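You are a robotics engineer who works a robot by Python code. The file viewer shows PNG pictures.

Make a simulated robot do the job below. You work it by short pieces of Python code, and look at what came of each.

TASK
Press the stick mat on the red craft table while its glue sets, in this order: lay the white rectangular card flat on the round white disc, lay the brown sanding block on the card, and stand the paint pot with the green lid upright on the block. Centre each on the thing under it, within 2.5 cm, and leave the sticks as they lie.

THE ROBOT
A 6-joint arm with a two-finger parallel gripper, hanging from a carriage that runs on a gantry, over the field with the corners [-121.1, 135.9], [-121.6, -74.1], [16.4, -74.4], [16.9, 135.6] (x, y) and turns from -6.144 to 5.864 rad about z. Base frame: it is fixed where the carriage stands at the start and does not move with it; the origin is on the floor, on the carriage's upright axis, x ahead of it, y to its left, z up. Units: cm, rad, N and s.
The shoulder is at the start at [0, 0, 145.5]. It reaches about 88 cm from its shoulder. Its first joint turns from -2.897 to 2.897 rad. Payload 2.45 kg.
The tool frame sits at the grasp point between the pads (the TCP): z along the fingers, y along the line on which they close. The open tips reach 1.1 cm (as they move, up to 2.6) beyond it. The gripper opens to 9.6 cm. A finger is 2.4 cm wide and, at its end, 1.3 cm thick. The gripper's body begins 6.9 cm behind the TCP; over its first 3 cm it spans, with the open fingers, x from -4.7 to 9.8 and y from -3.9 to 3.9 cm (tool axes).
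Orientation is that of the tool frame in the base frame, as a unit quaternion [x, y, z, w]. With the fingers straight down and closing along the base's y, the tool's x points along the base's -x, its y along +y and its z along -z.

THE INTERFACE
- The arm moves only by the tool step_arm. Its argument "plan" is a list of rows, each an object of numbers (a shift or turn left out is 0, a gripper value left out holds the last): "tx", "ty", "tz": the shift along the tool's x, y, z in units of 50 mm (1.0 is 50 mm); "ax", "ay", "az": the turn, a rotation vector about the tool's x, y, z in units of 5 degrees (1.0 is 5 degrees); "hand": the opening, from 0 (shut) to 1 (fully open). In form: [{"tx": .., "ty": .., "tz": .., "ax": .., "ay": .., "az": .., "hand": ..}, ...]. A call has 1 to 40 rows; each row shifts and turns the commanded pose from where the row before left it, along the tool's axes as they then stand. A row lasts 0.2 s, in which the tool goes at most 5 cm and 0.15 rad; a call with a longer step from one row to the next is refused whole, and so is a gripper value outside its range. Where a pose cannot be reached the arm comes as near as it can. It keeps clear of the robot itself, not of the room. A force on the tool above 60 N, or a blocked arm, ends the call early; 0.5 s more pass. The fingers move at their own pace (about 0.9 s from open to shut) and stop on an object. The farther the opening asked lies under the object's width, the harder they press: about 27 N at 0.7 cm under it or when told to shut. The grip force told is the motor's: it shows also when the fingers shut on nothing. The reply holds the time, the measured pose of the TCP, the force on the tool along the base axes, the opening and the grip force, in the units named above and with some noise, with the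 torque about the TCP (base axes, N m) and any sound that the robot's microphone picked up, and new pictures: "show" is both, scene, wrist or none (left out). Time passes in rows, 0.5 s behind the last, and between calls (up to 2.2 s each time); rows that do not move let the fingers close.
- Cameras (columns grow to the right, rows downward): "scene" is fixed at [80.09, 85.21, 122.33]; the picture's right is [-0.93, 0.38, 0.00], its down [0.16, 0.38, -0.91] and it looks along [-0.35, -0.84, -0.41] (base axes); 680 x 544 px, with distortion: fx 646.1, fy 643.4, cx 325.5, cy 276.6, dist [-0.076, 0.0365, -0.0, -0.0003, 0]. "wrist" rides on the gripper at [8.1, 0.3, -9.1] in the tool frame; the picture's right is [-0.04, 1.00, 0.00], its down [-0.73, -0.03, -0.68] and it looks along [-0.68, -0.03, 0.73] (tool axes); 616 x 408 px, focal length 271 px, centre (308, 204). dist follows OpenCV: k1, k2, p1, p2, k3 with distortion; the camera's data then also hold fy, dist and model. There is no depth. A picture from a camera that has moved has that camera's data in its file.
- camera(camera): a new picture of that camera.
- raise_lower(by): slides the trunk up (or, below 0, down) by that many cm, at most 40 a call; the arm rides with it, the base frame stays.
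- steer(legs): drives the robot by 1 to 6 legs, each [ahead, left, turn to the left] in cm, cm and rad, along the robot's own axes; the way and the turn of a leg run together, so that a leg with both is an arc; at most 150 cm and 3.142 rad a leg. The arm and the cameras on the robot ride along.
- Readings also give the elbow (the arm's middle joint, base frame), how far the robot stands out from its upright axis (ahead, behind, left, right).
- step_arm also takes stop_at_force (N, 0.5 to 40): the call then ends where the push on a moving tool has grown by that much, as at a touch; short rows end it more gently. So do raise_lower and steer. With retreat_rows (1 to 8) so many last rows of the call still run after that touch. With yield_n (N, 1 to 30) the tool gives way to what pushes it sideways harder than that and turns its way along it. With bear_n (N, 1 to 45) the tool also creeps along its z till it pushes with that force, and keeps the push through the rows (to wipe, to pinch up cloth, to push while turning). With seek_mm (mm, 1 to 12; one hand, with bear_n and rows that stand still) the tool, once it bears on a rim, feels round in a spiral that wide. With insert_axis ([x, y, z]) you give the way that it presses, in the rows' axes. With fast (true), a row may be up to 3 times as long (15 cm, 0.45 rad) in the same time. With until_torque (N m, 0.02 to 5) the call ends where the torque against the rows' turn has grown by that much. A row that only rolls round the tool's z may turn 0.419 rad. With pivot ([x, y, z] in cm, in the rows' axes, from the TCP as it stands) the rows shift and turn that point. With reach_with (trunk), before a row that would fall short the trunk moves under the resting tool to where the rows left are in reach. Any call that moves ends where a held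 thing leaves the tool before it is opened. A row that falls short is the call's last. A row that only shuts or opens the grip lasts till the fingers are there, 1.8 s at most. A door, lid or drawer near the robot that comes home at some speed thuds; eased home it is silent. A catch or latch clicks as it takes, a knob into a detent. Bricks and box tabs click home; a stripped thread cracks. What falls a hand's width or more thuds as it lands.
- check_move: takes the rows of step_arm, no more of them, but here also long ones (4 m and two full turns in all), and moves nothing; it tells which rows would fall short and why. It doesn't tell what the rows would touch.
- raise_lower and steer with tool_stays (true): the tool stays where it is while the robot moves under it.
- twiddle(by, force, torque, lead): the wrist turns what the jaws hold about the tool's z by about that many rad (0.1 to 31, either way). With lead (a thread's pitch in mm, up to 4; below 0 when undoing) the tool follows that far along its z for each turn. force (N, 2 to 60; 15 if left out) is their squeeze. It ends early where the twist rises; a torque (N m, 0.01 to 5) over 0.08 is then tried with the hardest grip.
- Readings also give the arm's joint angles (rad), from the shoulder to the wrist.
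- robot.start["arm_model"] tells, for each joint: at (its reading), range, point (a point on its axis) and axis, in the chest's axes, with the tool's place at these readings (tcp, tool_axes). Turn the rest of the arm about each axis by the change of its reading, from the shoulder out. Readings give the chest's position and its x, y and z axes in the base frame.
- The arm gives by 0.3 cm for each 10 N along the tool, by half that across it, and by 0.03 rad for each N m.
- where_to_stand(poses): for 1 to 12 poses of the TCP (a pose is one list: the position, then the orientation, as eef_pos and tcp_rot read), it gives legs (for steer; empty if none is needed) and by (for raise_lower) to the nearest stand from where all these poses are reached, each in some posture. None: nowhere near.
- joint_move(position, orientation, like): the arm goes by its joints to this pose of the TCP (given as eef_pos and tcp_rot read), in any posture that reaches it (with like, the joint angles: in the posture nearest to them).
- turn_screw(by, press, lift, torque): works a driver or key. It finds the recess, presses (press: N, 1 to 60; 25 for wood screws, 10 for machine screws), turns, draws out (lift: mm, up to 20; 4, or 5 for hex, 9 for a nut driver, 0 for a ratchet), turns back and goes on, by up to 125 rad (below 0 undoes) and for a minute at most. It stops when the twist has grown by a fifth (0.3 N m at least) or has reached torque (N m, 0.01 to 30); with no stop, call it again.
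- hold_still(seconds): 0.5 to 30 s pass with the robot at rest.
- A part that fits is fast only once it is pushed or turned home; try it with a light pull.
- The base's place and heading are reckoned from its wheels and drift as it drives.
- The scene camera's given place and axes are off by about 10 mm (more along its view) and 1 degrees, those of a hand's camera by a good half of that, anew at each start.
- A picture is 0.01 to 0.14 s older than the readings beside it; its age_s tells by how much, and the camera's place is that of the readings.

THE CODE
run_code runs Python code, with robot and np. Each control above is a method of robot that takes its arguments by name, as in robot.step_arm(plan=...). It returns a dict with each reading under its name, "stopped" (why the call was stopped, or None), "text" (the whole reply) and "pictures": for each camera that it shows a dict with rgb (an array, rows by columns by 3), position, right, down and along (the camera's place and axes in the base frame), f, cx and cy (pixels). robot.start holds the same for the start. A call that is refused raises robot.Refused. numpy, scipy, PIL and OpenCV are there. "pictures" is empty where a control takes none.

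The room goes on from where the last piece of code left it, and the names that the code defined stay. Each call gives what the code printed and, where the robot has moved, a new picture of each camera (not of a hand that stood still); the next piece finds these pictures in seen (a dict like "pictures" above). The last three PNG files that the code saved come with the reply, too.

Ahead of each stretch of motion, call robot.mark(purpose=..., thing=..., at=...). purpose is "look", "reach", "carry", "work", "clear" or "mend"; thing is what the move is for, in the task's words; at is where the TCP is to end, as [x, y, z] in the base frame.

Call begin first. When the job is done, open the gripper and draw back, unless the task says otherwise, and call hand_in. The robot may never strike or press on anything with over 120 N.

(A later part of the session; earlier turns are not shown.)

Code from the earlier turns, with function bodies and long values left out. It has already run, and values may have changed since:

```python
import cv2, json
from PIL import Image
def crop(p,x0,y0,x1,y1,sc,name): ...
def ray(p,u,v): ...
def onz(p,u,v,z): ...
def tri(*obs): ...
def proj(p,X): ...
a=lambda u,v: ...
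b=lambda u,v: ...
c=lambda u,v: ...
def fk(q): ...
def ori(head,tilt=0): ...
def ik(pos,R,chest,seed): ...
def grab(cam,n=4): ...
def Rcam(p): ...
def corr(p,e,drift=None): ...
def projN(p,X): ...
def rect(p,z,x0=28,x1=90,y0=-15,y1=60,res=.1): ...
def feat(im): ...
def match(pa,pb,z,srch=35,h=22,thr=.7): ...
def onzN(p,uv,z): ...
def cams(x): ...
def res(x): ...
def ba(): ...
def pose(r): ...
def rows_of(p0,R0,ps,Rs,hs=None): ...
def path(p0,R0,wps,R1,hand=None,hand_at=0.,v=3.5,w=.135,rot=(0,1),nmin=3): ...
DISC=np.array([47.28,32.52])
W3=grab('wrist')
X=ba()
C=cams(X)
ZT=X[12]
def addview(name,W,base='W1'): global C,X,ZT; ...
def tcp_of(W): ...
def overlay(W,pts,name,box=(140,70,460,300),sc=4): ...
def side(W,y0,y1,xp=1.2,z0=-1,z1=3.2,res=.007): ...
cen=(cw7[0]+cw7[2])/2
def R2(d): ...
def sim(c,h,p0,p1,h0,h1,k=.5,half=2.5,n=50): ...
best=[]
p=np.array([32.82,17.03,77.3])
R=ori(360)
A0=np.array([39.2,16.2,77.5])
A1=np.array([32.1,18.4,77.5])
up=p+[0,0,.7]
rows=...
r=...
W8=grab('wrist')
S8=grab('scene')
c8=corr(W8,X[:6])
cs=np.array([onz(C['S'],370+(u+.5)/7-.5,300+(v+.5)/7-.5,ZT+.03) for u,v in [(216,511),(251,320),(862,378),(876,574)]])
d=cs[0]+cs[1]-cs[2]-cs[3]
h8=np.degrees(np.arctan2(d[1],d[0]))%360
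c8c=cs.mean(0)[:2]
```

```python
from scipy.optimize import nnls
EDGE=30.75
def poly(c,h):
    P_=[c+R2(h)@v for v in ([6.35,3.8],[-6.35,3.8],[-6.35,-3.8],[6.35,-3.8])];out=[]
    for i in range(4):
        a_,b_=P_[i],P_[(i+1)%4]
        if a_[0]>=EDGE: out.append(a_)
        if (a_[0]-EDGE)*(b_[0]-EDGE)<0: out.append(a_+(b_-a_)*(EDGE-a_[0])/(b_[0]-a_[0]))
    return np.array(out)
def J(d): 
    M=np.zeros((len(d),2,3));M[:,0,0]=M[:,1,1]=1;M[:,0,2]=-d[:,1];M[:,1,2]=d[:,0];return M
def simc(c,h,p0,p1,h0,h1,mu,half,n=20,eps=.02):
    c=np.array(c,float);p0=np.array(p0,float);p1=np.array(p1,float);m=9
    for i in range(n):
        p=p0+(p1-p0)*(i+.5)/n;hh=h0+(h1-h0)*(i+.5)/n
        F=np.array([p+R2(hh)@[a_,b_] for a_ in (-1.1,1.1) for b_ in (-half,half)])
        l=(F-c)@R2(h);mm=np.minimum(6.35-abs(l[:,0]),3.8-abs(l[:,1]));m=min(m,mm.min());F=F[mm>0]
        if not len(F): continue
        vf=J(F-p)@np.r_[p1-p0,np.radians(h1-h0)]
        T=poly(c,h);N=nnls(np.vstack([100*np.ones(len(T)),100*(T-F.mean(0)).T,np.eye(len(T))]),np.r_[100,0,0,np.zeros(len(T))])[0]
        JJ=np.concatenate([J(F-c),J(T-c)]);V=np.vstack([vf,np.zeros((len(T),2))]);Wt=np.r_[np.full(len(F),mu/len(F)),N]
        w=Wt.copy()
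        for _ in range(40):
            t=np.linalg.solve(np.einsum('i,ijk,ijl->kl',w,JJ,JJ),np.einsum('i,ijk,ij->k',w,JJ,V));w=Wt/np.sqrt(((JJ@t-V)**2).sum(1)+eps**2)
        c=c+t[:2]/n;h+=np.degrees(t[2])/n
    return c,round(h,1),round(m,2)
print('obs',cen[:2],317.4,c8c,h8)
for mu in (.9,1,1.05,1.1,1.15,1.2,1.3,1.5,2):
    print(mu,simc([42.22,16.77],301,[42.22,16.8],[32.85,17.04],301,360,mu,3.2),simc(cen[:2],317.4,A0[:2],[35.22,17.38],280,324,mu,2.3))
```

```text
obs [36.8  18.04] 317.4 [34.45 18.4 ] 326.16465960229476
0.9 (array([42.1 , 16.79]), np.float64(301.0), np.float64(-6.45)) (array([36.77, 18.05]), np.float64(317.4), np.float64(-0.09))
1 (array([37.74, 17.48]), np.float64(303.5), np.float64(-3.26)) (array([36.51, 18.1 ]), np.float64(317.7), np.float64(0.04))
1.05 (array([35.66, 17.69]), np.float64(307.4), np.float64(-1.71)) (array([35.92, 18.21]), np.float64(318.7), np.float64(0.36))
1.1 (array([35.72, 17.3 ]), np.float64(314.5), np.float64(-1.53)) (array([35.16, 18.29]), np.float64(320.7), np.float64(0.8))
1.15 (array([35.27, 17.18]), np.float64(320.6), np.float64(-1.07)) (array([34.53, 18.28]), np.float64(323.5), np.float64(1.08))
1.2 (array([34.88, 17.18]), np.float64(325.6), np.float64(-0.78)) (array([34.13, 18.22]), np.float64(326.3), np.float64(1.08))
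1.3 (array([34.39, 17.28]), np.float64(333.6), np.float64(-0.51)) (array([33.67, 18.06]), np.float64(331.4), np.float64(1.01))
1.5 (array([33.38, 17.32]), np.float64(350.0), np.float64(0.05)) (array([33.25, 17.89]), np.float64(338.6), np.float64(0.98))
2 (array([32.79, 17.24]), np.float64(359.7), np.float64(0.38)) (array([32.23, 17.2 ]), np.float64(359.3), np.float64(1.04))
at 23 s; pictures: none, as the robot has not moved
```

```python
for h1 in (360,380):
  for x1 in (33.6,33.1):
    for y1 in (10,13,17.4,20,22,24):
        print(h1,x1,y1,[(lambda t:(t[0].round(1).tolist(),float(t[1]),float(t[2])))(simc(c8c,h8,[35.22,17.38],[x1,y1],324,h1,mu,2.3,n=14)) for mu in (1.1,1.2,1.3)])
```

```text
360 33.6 10 [([32.3, 11.6], 350.2, -0.26), ([32.2, 10.5], 360.2, 0.68), ([32.2, 10.4], 361.7, 0.78)]
360 33.6 13 [([32.8, 15.5], 337.4, -0.87), ([32.4, 14.2], 350.5, 0.18), ([32.3, 13.8], 356.2, 0.59)]
360 33.6 17.4 [([34.4, 18.4], 326.3, 0.01), ([34.4, 18.4], 326.3, 0.02), ([34.4, 18.4], 326.5, 0.03)]
360 33.6 20 [([34.0, 19.2], 327.7, 0.87), ([33.8, 19.8], 330.2, 1.11), ([33.7, 20.0], 332.8, 1.11)]
360 33.6 22 [([33.7, 21.1], 331.7, 0.45), ([33.4, 21.9], 338.6, 1.04), ([33.2, 22.3], 345.4, 1.17)]
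360 33.6 24 [([33.4, 23.2], 337.5, 0.39), ([33.0, 24.2], 348.7, 1.2), ([32.8, 24.4], 355.2, 1.23)]
360 33.1 10 [([31.8, 11.5], 351.7, -0.17), ([31.7, 10.5], 360.6, 0.7), ([31.7, 10.4], 361.7, 0.77)]
360 33.1 13 [([32.4, 15.3], 339.3, -0.77), ([31.9, 14.0], 353.6, 0.35), ([31.8, 13.6], 358.4, 0.7)]
360 33.1 17.4 [([34.2, 18.4], 326.8, -0.15), ([34.0, 18.4], 327.9, -0.01), ([33.8, 18.4], 329.0, 0.06)]
360 33.1 20 [([33.7, 19.5], 328.2, 1.1), ([33.4, 20.0], 331.0, 1.1), ([33.2, 20.1], 333.8, 1.1)]
360 33.1 22 [([33.3, 21.2], 331.9, 0.67), ([32.9, 22.0], 338.8, 1.15), ([32.7, 22.3], 345.7, 1.16)]
360 33.1 24 [([33.0, 23.3], 337.4, 0.52), ([32.6, 24.2], 348.4, 1.22), ([32.3, 24.4], 355.0, 1.22)]
380 33.6 10 [([32.0, 13.0], 342.8, -1.34), ([31.9, 11.1], 365.4, -0.18), ([31.9, 10.3], 375.4, 0.44)]
380 33.6 13 [([33.0, 16.6], 332.5, -1.53), ([32.9, 15.9], 341.6, -1.25), ([32.5, 15.0], 349.2, -0.6)]
380 33.6 17.4 [([34.4, 18.4], 326.3, 0.23), ([34.4, 18.4], 326.3, 0.24), ([34.4, 18.4], 326.3, 0.24)]
380 33.6 20 [([34.4, 18.5], 326.4, 0.75), ([34.3, 18.7], 327.1, 0.86), ([34.2, 19.0], 328.7, 1.01)]
380 33.6 22 [([34.2, 19.5], 328.4, -0.29), ([33.9, 20.7], 334.5, 0.39), ([33.8, 21.4], 341.9, 0.77)]
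380 33.6 24 [([34.0, 21.5], 333.7, -0.64), ([33.6, 23.2], 346.4, 0.39), ([33.3, 23.9], 359.1, 0.96)]
380 33.1 10 [([31.6, 12.9], 344.2, -1.2), ([31.4, 10.8], 370.1, 0.02), ([31.4, 10.2], 376.9, 0.5)]
380 33.1 13 [([32.6, 16.4], 334.6, -1.53), ([32.4, 15.6], 345.7, -1.12), ([32.0, 14.7], 353.9, -0.45)]
380 33.1 17.4 [([34.4, 18.4], 326.3, -0.02), ([34.4, 18.4], 326.3, -0.02), ([34.4, 18.4], 326.5, -0.01)]
380 33.1 20 [([34.3, 18.6], 326.5, 1.04), ([34.1, 18.9], 327.8, 1.11), ([34.0, 19.3], 330.2, 1.11)]
380 33.1 22 [([34.0, 19.8], 329.1, 0.05), ([33.6, 21.0], 335.3, 0.65), ([33.4, 21.6], 343.7, 0.95)]
380 33.1 24 [([33.7, 21.7], 334.0, -0.39), ([33.2, 23.4], 347.5, 0.56), ([32.9, 24.0], 360.2, 1.06)]
at 23 s; pictures: none, as the robot has not moved
```

```python
p=np.array([35.24,17.39,77.55]);R=ori(324);tgt=[34.1,9.7,77.55]
chk=robot.check_move(plan=rows_of(p,R,[np.array(x) for x in (tgt,[29.1,10,78],[29.1,10,76.3],[29.1,10,79])],[ori(358)]*4))['text'];print(chk)
if chk=='every row is in reach':
    robot.mark(purpose='work',thing='white rectangular card',at=tgt)
    r=robot.step_arm(plan=path(p,R,[tgt],ori(358),v=.8,w=.1),bear_n=4.5);print(r['text']);r9=r
    W9=grab('wrist');S9=grab('scene');print(tcp_of(W9))
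    crop(S9,350,290,510,400,7,'b.png');crop(W9,130,0,470,300,3.5,'a.png')
```

```text
every row is in reach
t: 26.2
eef_pos: [34.09, 9.84, 77.59]
tcp_rot: [1.0, -0.017, 0.0, -0.003]
ft_force: [-0.3, 1.0, 3.1]
ft_torque: [0.07, -0.01, -0.03]
grip_width: 3.56
gripper_force: 0.2
joint angles: [-0.478, -0.374, 0.0, 2.18, 0.003, -1.803, -2.627]
elbow: [7.4, -4.36, 96.11]
joints allow a turn about the tool's z of: [5.585, -0.349]
trunk travel left (down, up): [-25.9, 34.3]
robot x, y, heading: [15.57, 0.05, -0.001]
stands out: [32.8, 15.7, 14.8, 11.1]
chest position: [15.46, 0.02, 130.55]
chest axes: [[1.0, 0.0, 0.0], [0.0, 1.0, 0.0002], [0.0, -0.0002, 1.0]]
(array([34.23,  9.65, 77.49]), array([[ 1.  , -0.03,  0.  ],
       [-0.03, -1.  ,  0.  ],
       [ 0.  , -0.  , -1.  ]]))
at 26 s; pictures: scene, wrist, b.png, a.png
```

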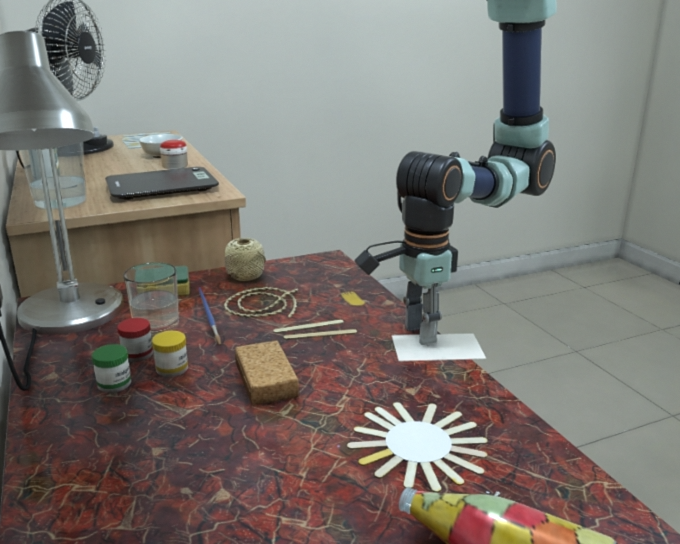

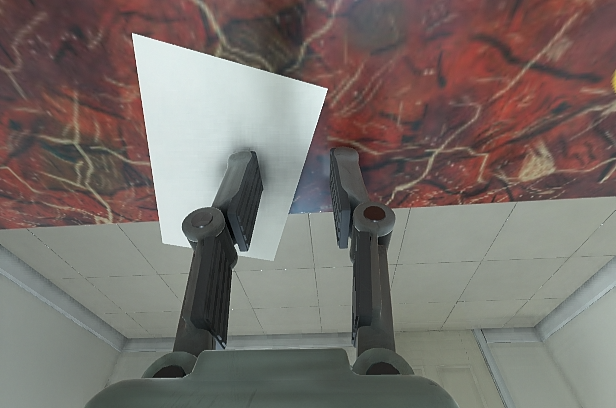

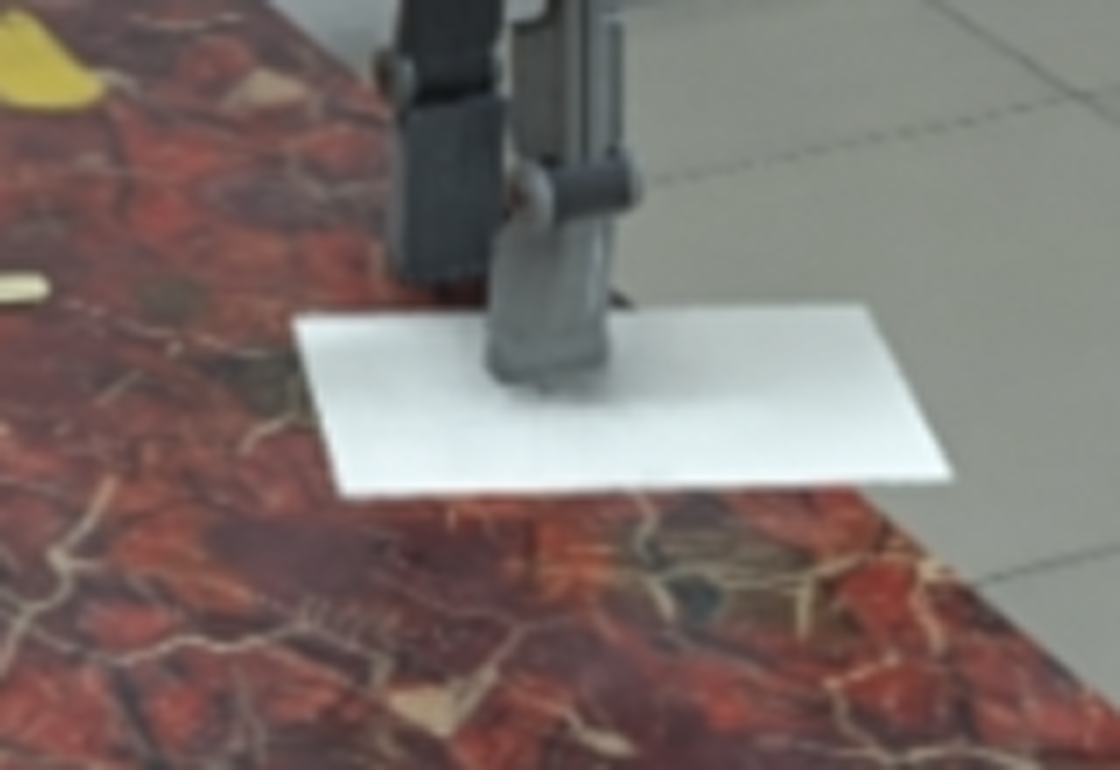

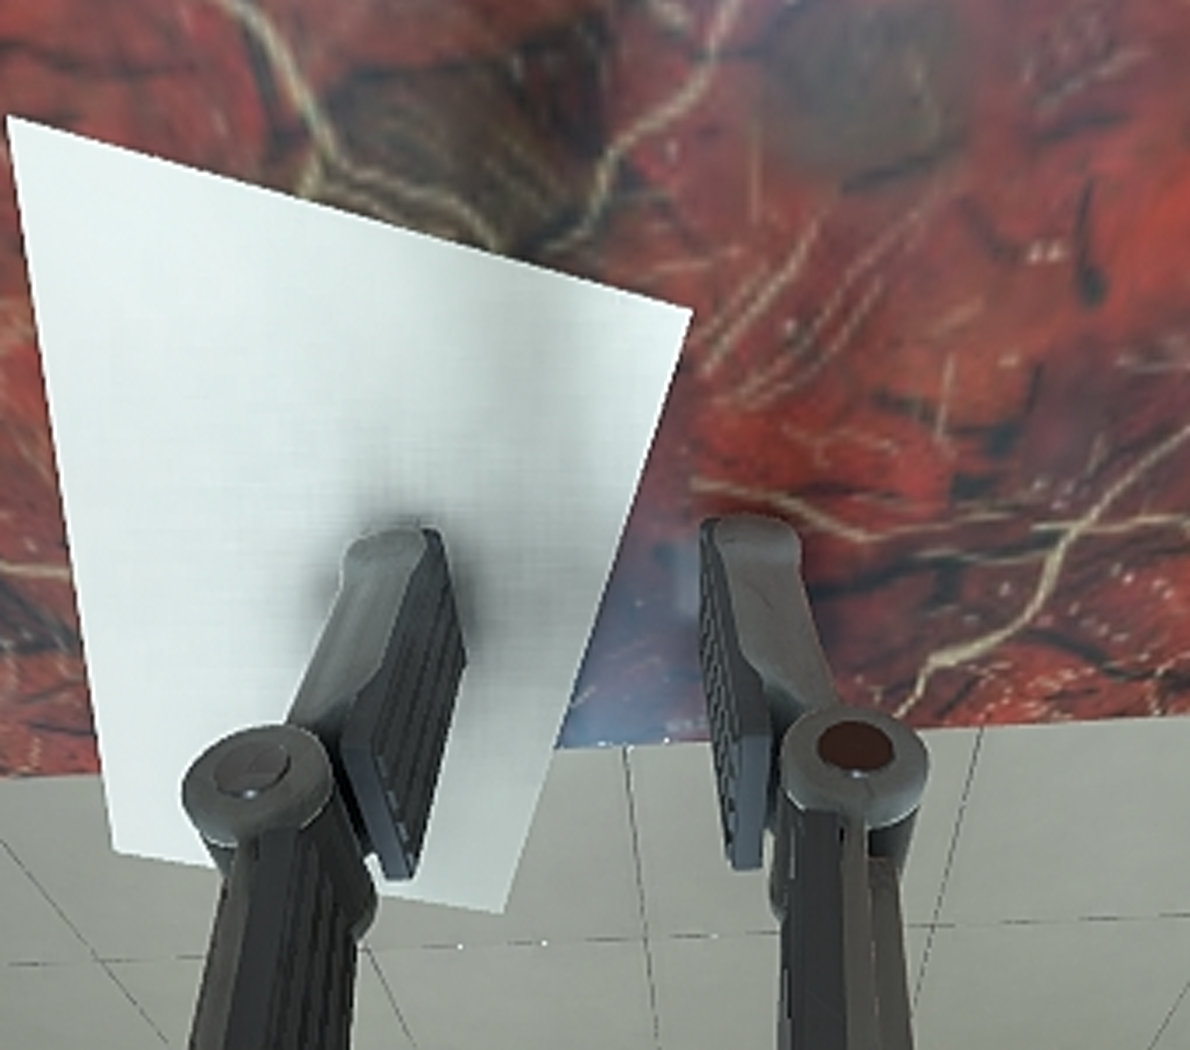

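```python
c9=corr(W9,X[:6])
def cardpose(cs):
    d=cs[0]+cs[1]-cs[2]-cs[3];return cs.mean(0)[:2],np.degrees(np.arctan2(d[1],d[0]))%360
cw=np.array([onz(c9,130+(u+.5)/3.5-.5,(v+.5)/3.5-.5,ZT+.03) for u,v in [(6,114),(693,310),(504,914),(113,851)]]);print(cw,cardpose(cw))
cs=np.array([onz(C['S'],350+(u+.5)/7-.5,290+(v+.5)/7-.5,ZT+.03) for u,v in [(341,498),(292,317),(864,304),(956,479)]]);print(cs,cardpose(cs))
print('edge',[onz(c9,130+(u+.5)/3.5-.5,(v+.5)/3.5-.5,ZT) for u,v in [(50,777),(620,746),(1100,718)]])
cc,hh=cardpose(cw)
for s_ in (4.5,5,5.3,5.6): print(s_,cc+R2(hh)@[-s_+1.2,4.15+1.3],cc+R2(hh)@[-s_+1.2,3.8+1.3])
```

```text
[[40.79 14.92 74.72]
 [38.21  7.81 74.72]
 [26.3  12.1  74.72]
 [28.91 19.27 74.72]] (array([33.55, 13.53]), np.float64(340.0312934162784))
[[40.69 15.15 74.72]
 [38.02  7.88 74.72]
 [26.07 12.29 74.72]
 [28.65 19.45 74.72]] (array([33.36, 13.69]), np.float64(340.01459602449125))
edge [array([30.98, 19.49, 74.69]), array([30.96,  9.3 , 74.69]), array([30.99,  1.25, 74.69])]
4.5 [32.31 19.77] [32.19 19.45]
5 [31.84 19.95] [31.72 19.62]
5.3 [31.56 20.05] [31.44 19.72]
5.6 [31.28 20.15] [31.16 19.82]
at 26 s; pictures: none, as the robot has not moved
```

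```python
p=np.array([34.1,9.7,77.5]);R=ori(358);tgt=[32.9,10.3,77.5]
robot.mark(purpose='work',thing='white rectangular card',at=tgt)
r=robot.step_arm(plan=path(p,R,[tgt],R,v=.45,w=.1),bear_n=4);print(r['text']);r10=r
W10=grab('wrist');S10=grab('scene');print(tcp_of(W10))
crop(S10,350,290,510,400,7,'b.png');crop(W10,120,0,460,300,3.5,'a.png')
```

```text
t: 27.9
eef_pos: [32.86, 10.36, 77.51]
tcp_rot: [1.0, -0.018, 0.001, -0.001]
ft_force: [1.6, 0.3, 3.8]
ft_torque: [0.08, -0.04, -0.04]
grip_width: 3.56
gripper_force: 0.0
joint angles: [-0.539, -0.394, 0.0, 2.194, -0.002, -1.796, -2.566]
elbow: [6.72, -5.23, 96.45]
joints allow a turn about the tool's z of: [5.585, -0.349]
trunk travel left (down, up): [-25.9, 34.3]
robot x, y, heading: [15.57, 0.05, -0.001]
stands out: [32.8, 16.1, 15.5, 12.2]
chest position: [15.48, 0.0, 130.55]
chest axes: [[1.0, 0.0, 0.0003], [0.0, 1.0, 0.0], [-0.0003, 0.0, 1.0]]
(array([33.02, 10.23, 77.53]), array([[ 1.  , -0.04,  0.  ],
       [-0.04, -1.  , -0.  ],
       [ 0.  ,  0.  , -1.  ]]))
at 28 s; pictures: scene, wrist, b.png, a.png
```

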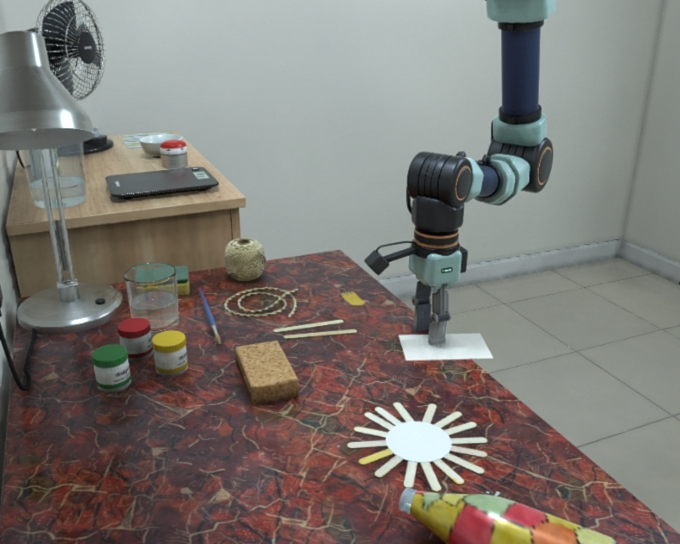

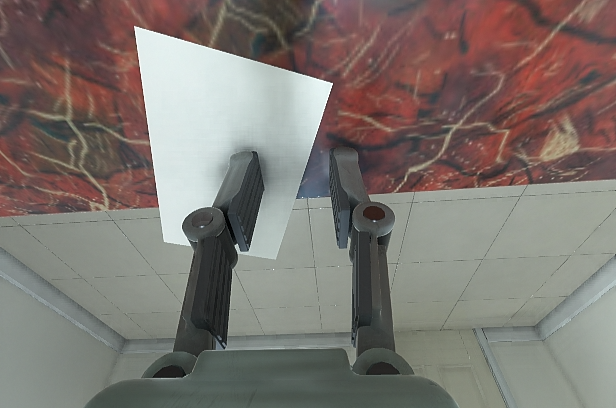

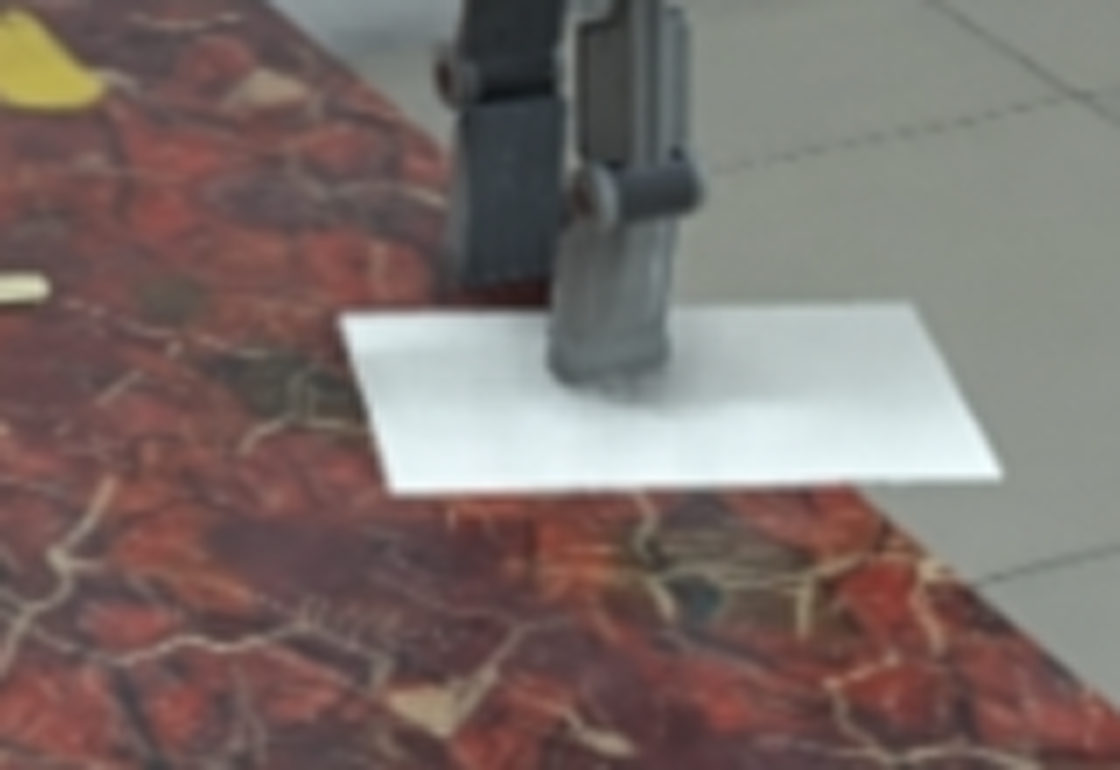

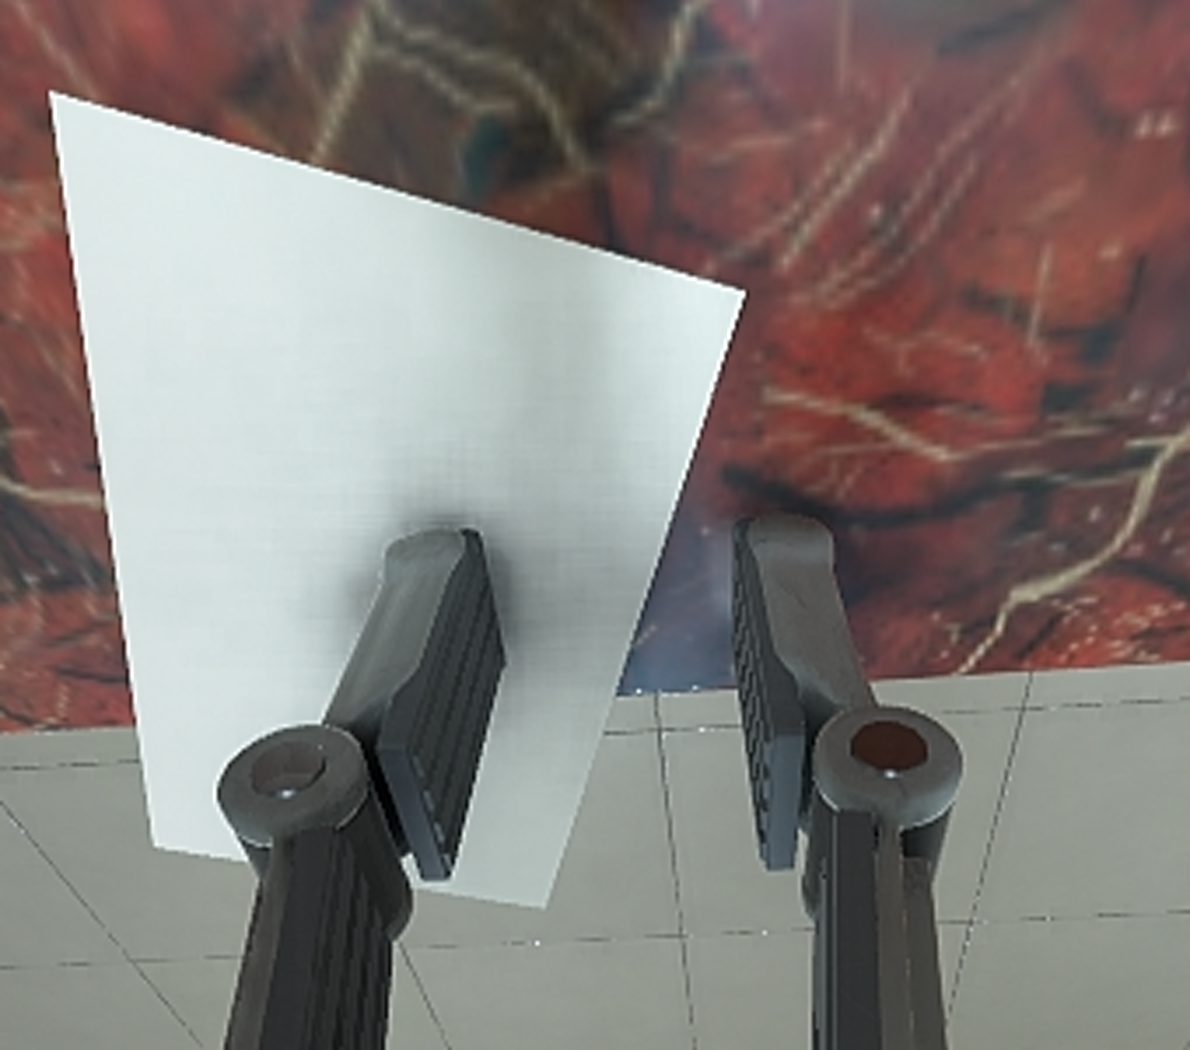

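```python
c10=corr(W10,X[:6])
cw=np.array([onz(c10,120+(u+.5)/3.5-.5,(v+.5)/3.5-.5,ZT+.03) for u,v in [(49,90),(746,292),(546,909),(153,847)]]);print(cw,cardpose(cw))
cs=np.array([onz(C['S'],350+(u+.5)/7-.5,290+(v+.5)/7-.5,ZT+.03) for u,v in [(391,495),(338,314),(912,302),(1005,478)]]);print(cs,cardpose(cs))
print('edge',[onz(c10,120+(u+.5)/3.5-.5,(v+.5)/3.5-.5,ZT) for u,v in [(50,730),(680,691),(1100,665)]])
cc,hh=cardpose(cw)
for s_ in (5,5.3,5.6,5.8): print(s_,cc+R2(hh)@[-s_,0],cc+R2(hh)@[-s_+1.2,4.15+1.3],cc+R2(hh)@[-s_+1.2,3.8+1.3])
```

```text
[[39.78 15.3  74.72]
 [37.16  8.15 74.72]
 [25.23 12.51 74.72]
 [27.83 19.69 74.72]] (array([32.5 , 13.91]), np.float64(339.8832506215271))
[[39.69 15.44 74.72]
 [37.02  8.15 74.72]
 [25.04 12.63 74.72]
 [27.7  19.82 74.72]] (array([32.36, 14.01]), np.float64(339.7128809795202))
edge [array([30.95, 20.08, 74.69]), array([30.94,  9.35, 74.69]), array([30.94,  2.64, 74.69])]
5 [27.81 15.63] [30.81 20.34] [30.69 20.01]
5.3 [27.52 15.74] [30.53 20.44] [30.41 20.11]
5.6 [27.24 15.84] [30.24 20.54] [30.12 20.21]
5.8 [27.06 15.91] [30.06 20.61] [29.94 20.28]
at 28 s; pictures: none, as the robot has not moved
```

```python
p=np.array([32.92,10.28,77.4]);R=ori(358);up=p+[0,0,.6];HG=339.85
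tgt=[27.3,15.82,76.9]
robot.mark(purpose='reach',thing='white rectangular card',at=tgt)
rows=rows_of(p,R,[p+[0,0,.25],up],[R,R])+path(up,R,[[30,13.2,78.3],[27.5,15.65,77.7],tgt],ori(HG),hand=8.4/9.6,v=1.8)
r=robot.step_arm(plan=rows);print(r['text']);r11=r
W11=grab('wrist');S11=grab('scene');p,R=tcp_of(W11);print(p,R)
foot=[np.r_[(p+R@[x,y,0])[:2],ZT] for x in (-1.2,1.2) for y in (-5.5,-4.2,4.2,5.5)]
overlay(W11,foot,'a.png',box=(120,40,460,280))
```

```text
t: 30.4
eef_pos: [27.25, 16.0, 76.94]
tcp_rot: [0.985, -0.172, -0.001, 0.002]
ft_force: [0.2, -0.4, 0.1]
ft_torque: [0.01, 0.01, 0.02]
grip_width: 8.44
gripper_force: 0.0
joint angles: [-0.932, -0.405, 0.0, 2.18, 0.002, -1.778, -1.864]
elbow: [9.41, -8.47, 96.56]
joints allow a turn about the tool's z of: [4.712, -1.047]
trunk travel left (down, up): [-25.9, 34.3]
robot x, y, heading: [15.57, 0.05, -0.001]
stands out: [32.8, 13.4, 22.1, 15.9]
chest position: [15.45, 0.0, 130.55]
chest axes: [[1.0, 0.0, 0.0], [0.0, 1.0, 0.0], [0.0, 0.0, 1.0]]
[27.27 15.72 76.94] [[ 0.94 -0.34 -0.  ]
 [-0.34 -0.94 -0.  ]
 [-0.    0.01 -1.  ]]
at 30 s; pictures: scene, wrist, a.png
```

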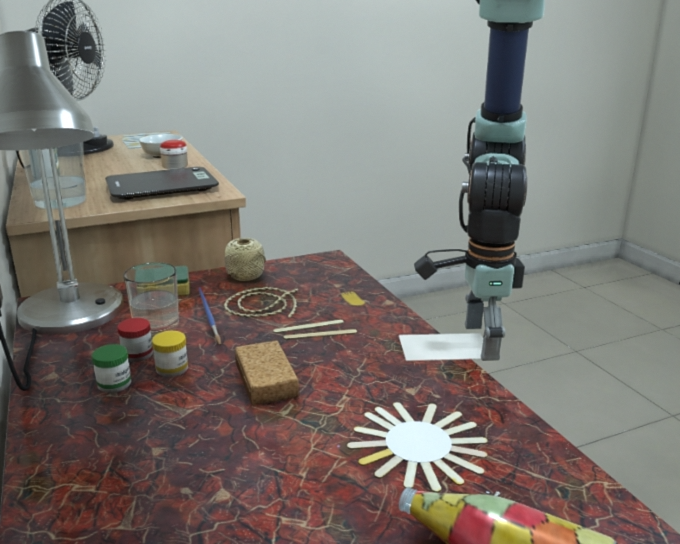

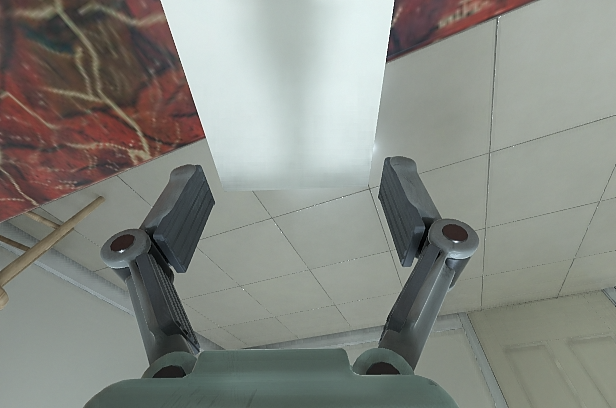

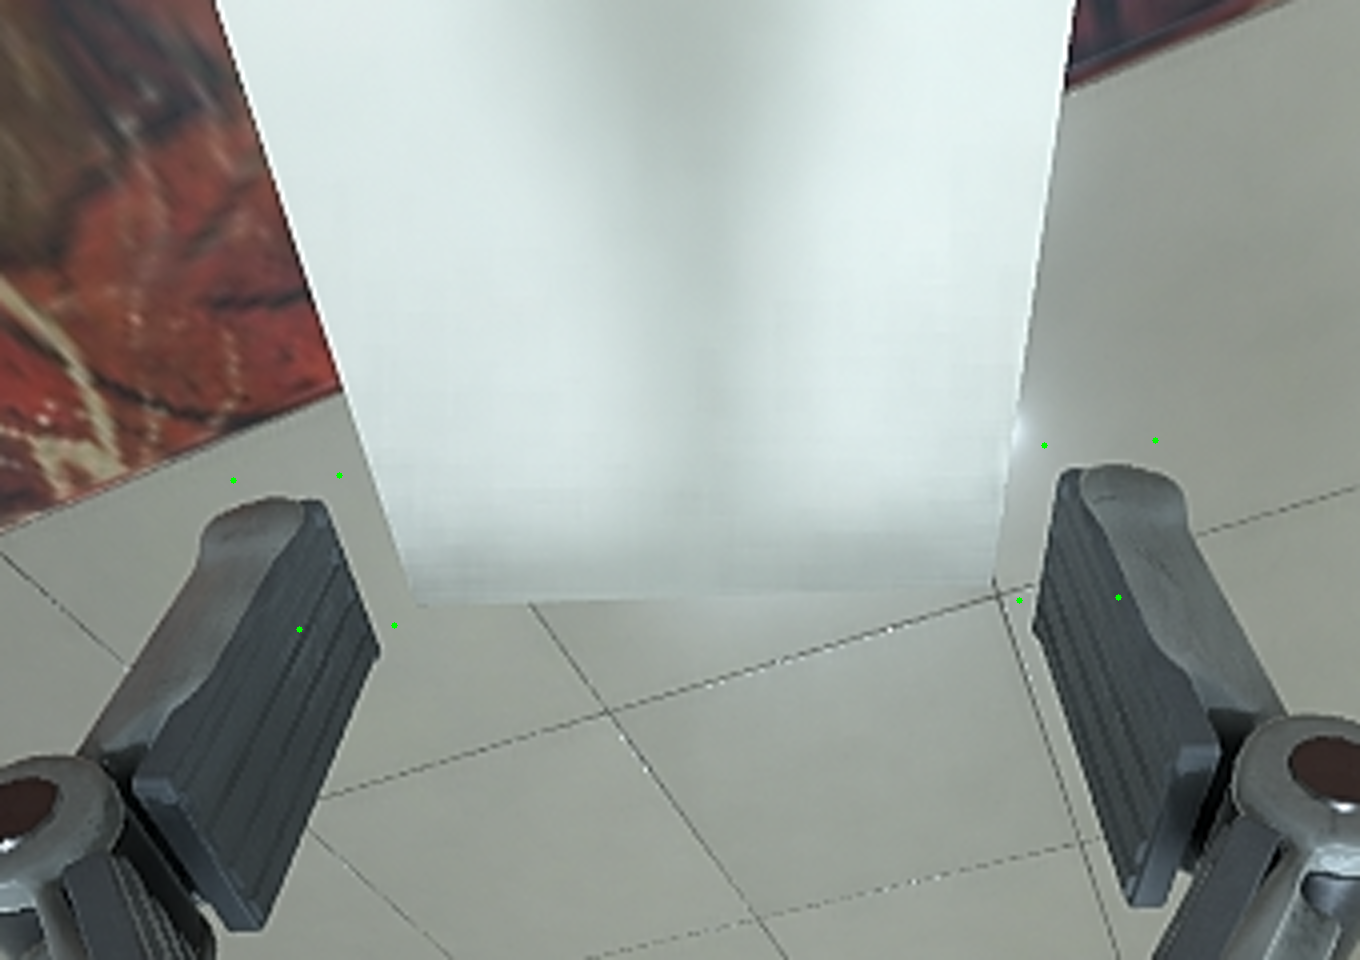

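```python
robot.mark(purpose='reach',thing='white rectangular card',at=[27.4,15.8,76.2])
r=robot.step_arm(plan=[{'tz':.08,'tx':.02},{'tz':.062,'tx':.01},{},{'hand':7.36/9.6},{}]);print(r['text']);r12=r
W12=grab('wrist');S12=grab('scene');print(tcp_of(W12))
crop(W12,120,0,460,280,4,'a.png');crop(S12,380,290,530,390,7,'b.png')
```

```text
t: 31.8
eef_pos: [27.32, 15.93, 76.16]
tcp_rot: [0.984, -0.176, -0.002, 0.0]
ft_force: [0.3, -0.4, 0.4]
mean force: [-0.11, -0.06, -0.33]
ft_torque: [0.04, -0.01, 0.01]
grip_width: 7.58
gripper_force: 5.5
joint angles: [-0.927, -0.407, 0.0, 2.157, 0.002, -1.754, -1.861]
elbow: [9.04, -8.59, 96.46]
joints allow a turn about the tool's z of: [4.712, -1.047]
trunk travel left (down, up): [-25.9, 34.3]
robot x, y, heading: [15.57, 0.05, -0.001]
stands out: [32.8, 13.4, 21.6, 15.8]
chest position: [15.45, 0.0, 130.55]
chest axes: [[1.0, 0.0, 0.0], [0.0, 1.0, 0.0], [0.0, 0.0, 1.0]]
(array([27.32, 15.74, 76.12]), array([[ 0.94, -0.34, -0.  ],
       [-0.34, -0.94, -0.01],
       [-0.  ,  0.01, -1.  ]]))
at 32 s; pictures: scene, wrist, a.png, b.png
```

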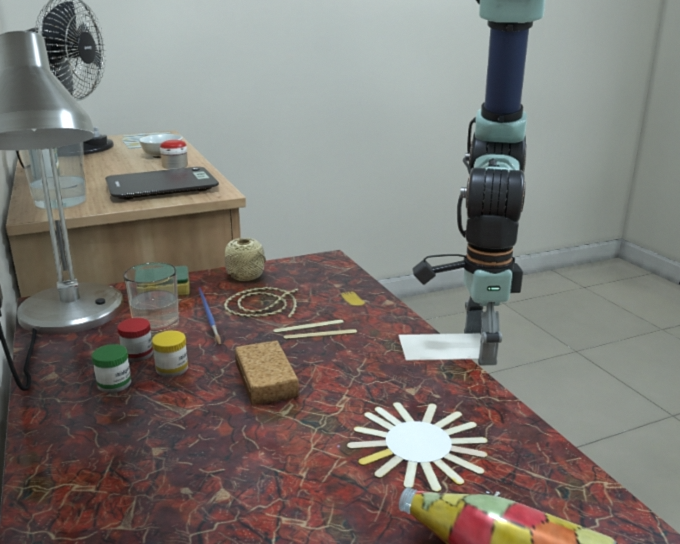

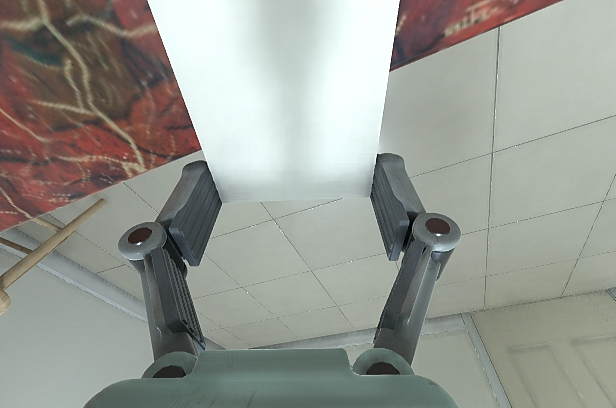

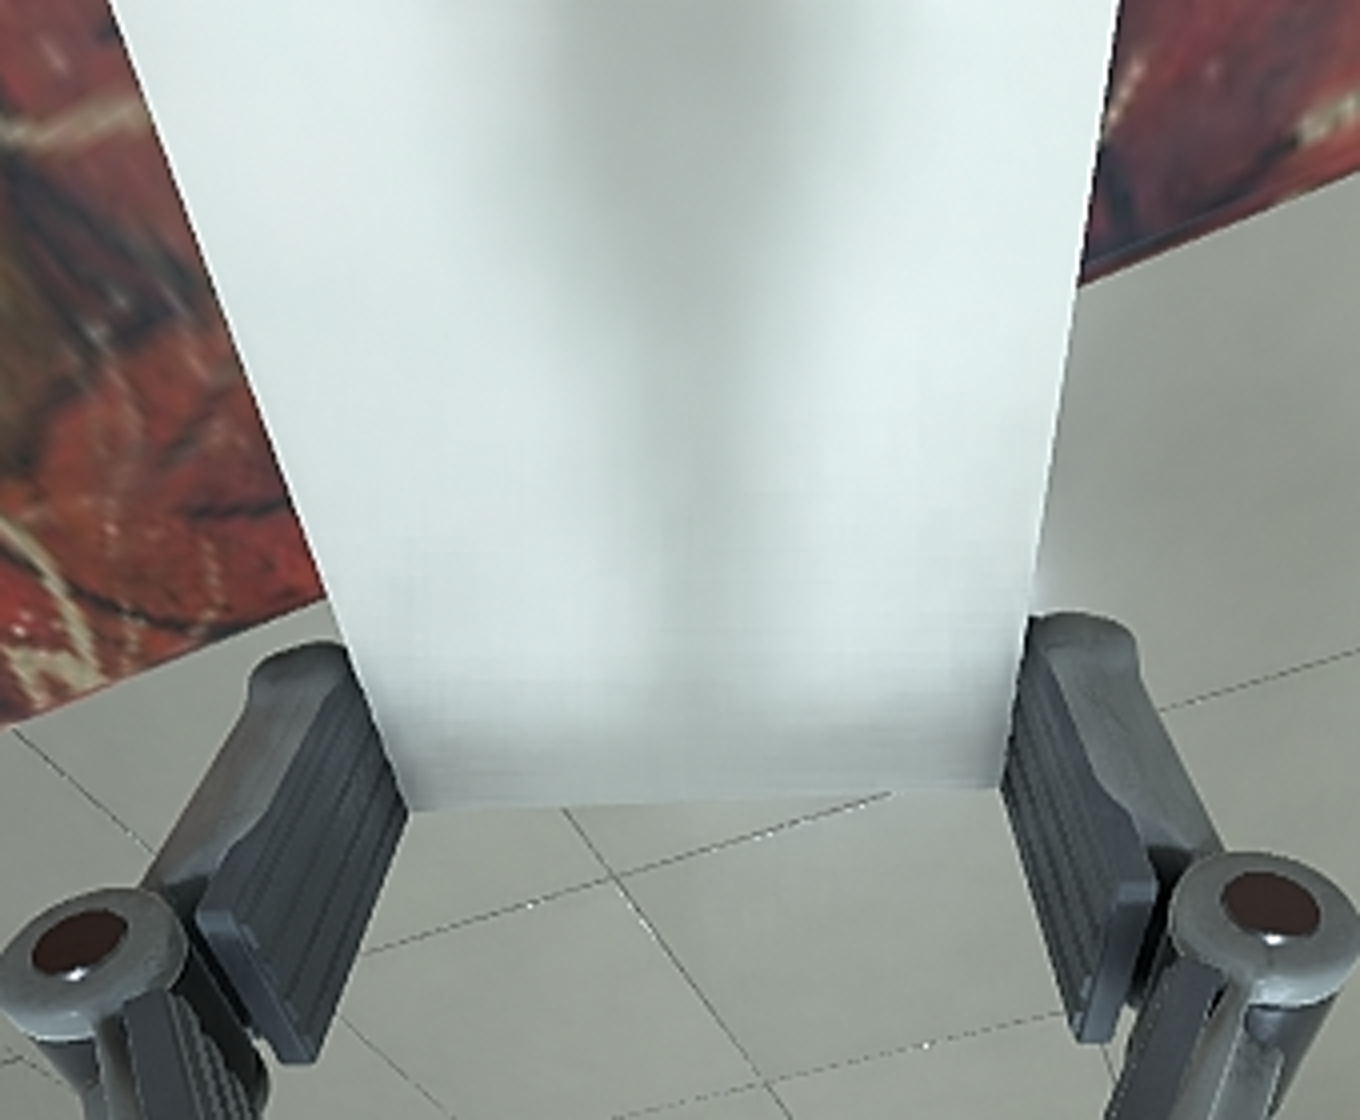

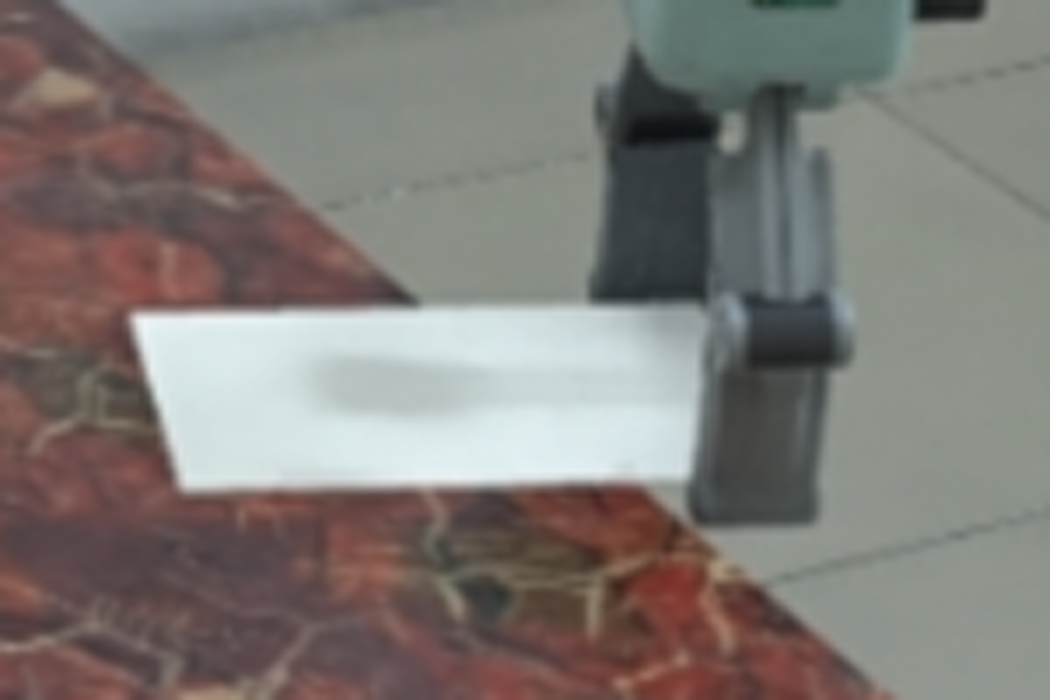

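```python
def score(z,pa,pb,rmin,rmax,ch):
    kw=dict(x0=37.3,x1=57.3,y0=22.5,y1=42.5,res=.05);A=rect(pa,z,**kw).astype(np.float32);B=rect(pb,z,**kw).astype(np.float32)
    yy,xx=np.mgrid[:A.shape[0],:A.shape[1]];rr=np.hypot(yy-200,xx-200)*.05;m=(rr>rmin)&(rr<rmax)&(xx<265)
    def g(I):
        I=I[...,1] if ch==0 else I[...,2]-I[...,0];I=cv2.GaussianBlur(I,(0,0),2);return (I-cv2.GaussianBlur(I,(0,0),8))[m]
    return np.corrcoef(g(A),g(B))[0,1]
zs=np.arange(74.6,75.5,.02)
for ka,kb in (('S','W1'),('S','W2'),('W1','W2'),('S','W0')):
    print(ka,kb,'sticks',zs[np.argmax([score(z,C[ka],C[kb],5,9,0) for z in zs])]-ZT,'inner',zs[np.argmax([score(z,C[ka],C[kb],4.2,5.5,0) for z in zs])]-ZT,'disc',zs[np.argmax([score(z,C[ka],C[kb],3,4.1,1) for z in zs])]-ZT)
ims=[]
for k in ('S','W1','W2'):
    im=rect(C[k],ZT+.2,x0=37.3,x1=57.3,y0=22.5,y1=42.5,res=.04);cv2.circle(im,(int((DISC[1]-22.5)/.04),int((DISC[0]-37.3)/.04)),95,(0,255,0),1);ims.append(im)
Image.fromarray(np.hstack(ims)).save('a.png')
crop(W3,115,245,315,355,7,'b.png')
c12=corr(W12,X[:6]);p,R=tcp_of(W12)
for u,v in ((411,810),(1000,787),(110,0),(1120,0)): print(R.T@(onz(c12,120+(u+.5)/4-.5,(v+.5)/4-.5,ZT+.03)-p))
```

```text
S W1 sticks 0.19118436616459178 inner 0.19118436616459178 disc 0.25118436616457984
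S W2 sticks 0.17118436616459576 inner 0.17118436616459576 disc 0.23118436616458382
W1 W2 sticks 0.15118436616459974 inner 0.15118436616459974 disc 0.27118436616457586
S W0 sticks 0.17118436616459576 inner 0.19118436616459178 disc 0.23118436616458382
[-0.89 -3.7   1.38]
[-0.89  3.76  1.43]
[ 7.4  -3.77  1.36]
[7.04 3.81 1.41]
at 32 s; pictures: a.png, b.png
```

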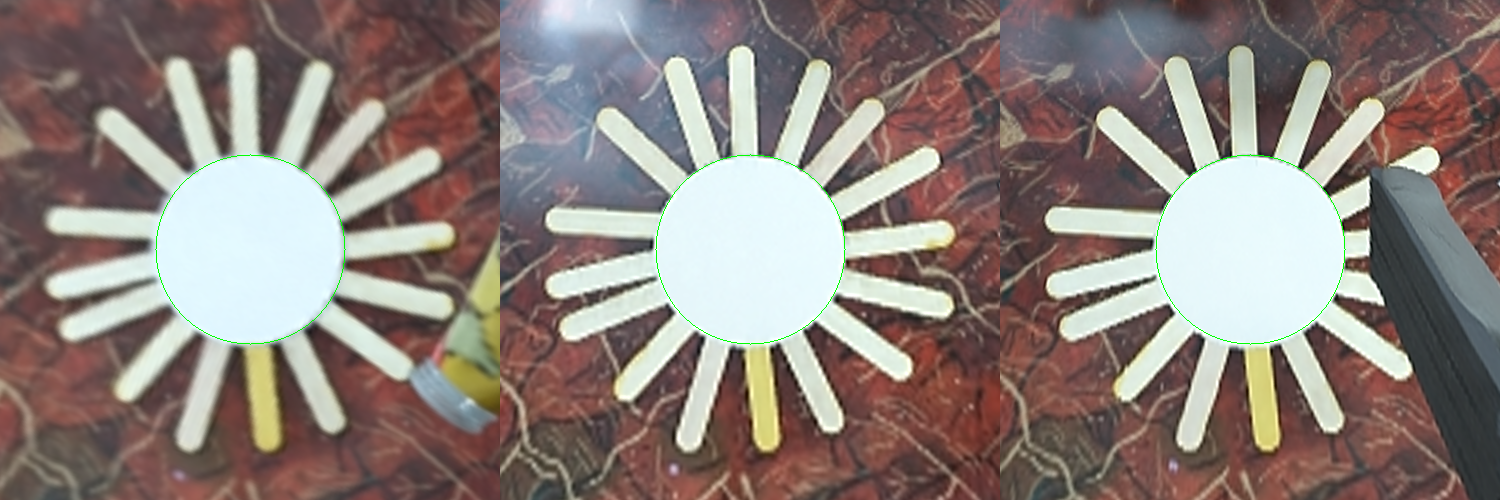

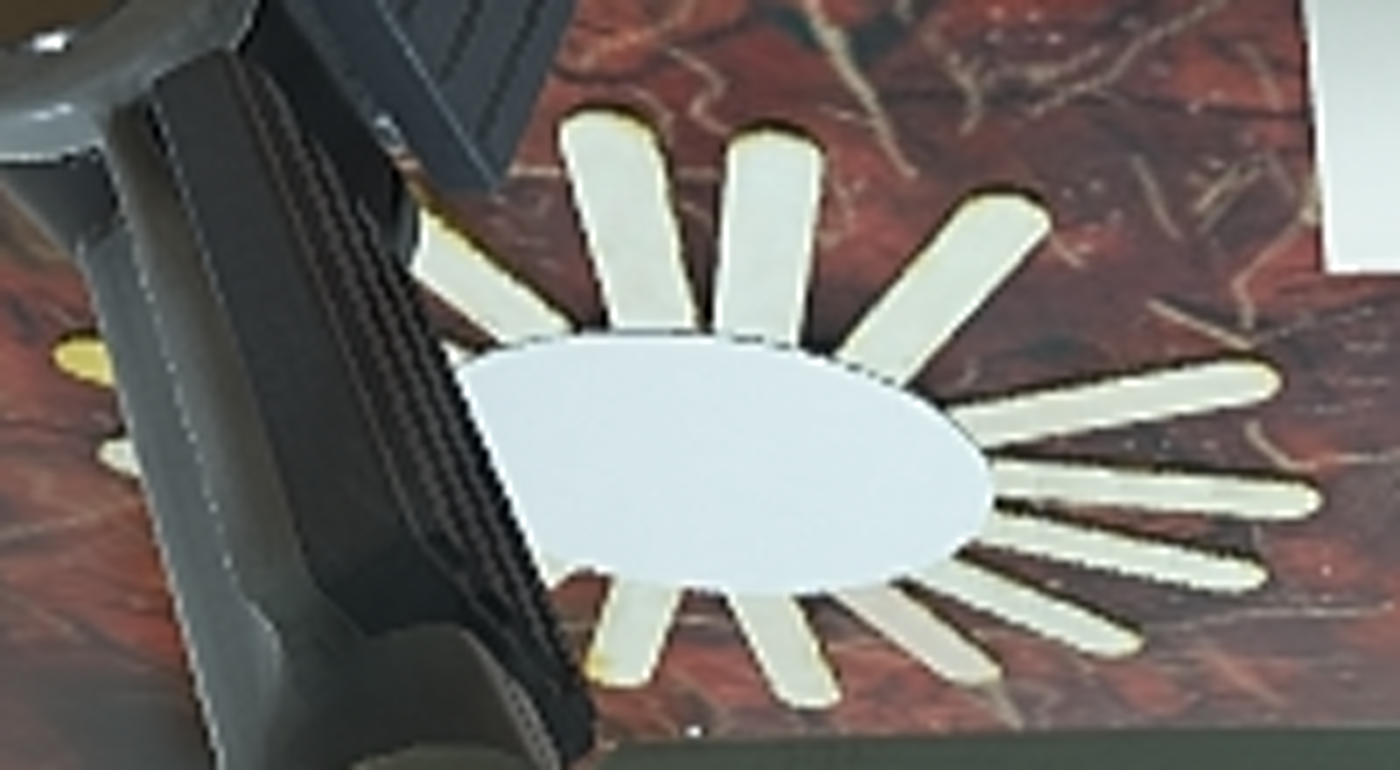

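```python
p=np.array([27.38,15.8,76.17]);R=ori(HG)
tgt=[32.5,23,79.3]
robot.mark(purpose='carry',thing='white rectangular card',at=tgt)
rows=path(p,R,[p+[0,.1,1.5],[29,18,78.8],tgt],ori(333),v=1.6)
r=robot.step_arm(plan=rows);print(r['text']);r13=r
W13=grab('wrist');S13=grab('scene');p,R=tcp_of(W13);print(p,R)
crn=[p+R@[x,y,1.41] for x in (-.89,11.8) for y in (-3.8,3.8)]
overlay(S13,crn,'b.png',box=(360,280,530,400),sc=7)
```

```text
t: 34.3
eef_pos: [32.62, 23.01, 79.36]
tcp_rot: [0.972, -0.233, -0.002, 0.0]
ft_force: [0.0, -0.4, -0.2]
ft_torque: [-0.03, 0.0, 0.02]
grip_width: 7.58
gripper_force: 5.3
joint angles: [-0.932, -0.136, 0.0, 2.044, 0.003, -1.909, -1.737]
elbow: [14.57, -0.91, 94.74]
joints allow a turn about the tool's z of: [4.712, -1.222]
trunk travel left (down, up): [-25.9, 34.3]
robot x, y, heading: [15.57, 0.05, -0.001]
stands out: [32.8, 9.6, 28.6, 9.6]
chest position: [15.45, 0.0, 130.55]
chest axes: [[1.0, 0.0, 0.0], [0.0, 1.0, 0.0], [0.0, 0.0, 1.0]]
[32.6  22.82 79.36] [[ 0.89 -0.45 -0.  ]
 [-0.45 -0.89 -0.  ]
 [-0.    0.   -1.  ]]
at 34 s; pictures: scene, wrist, b.png
```

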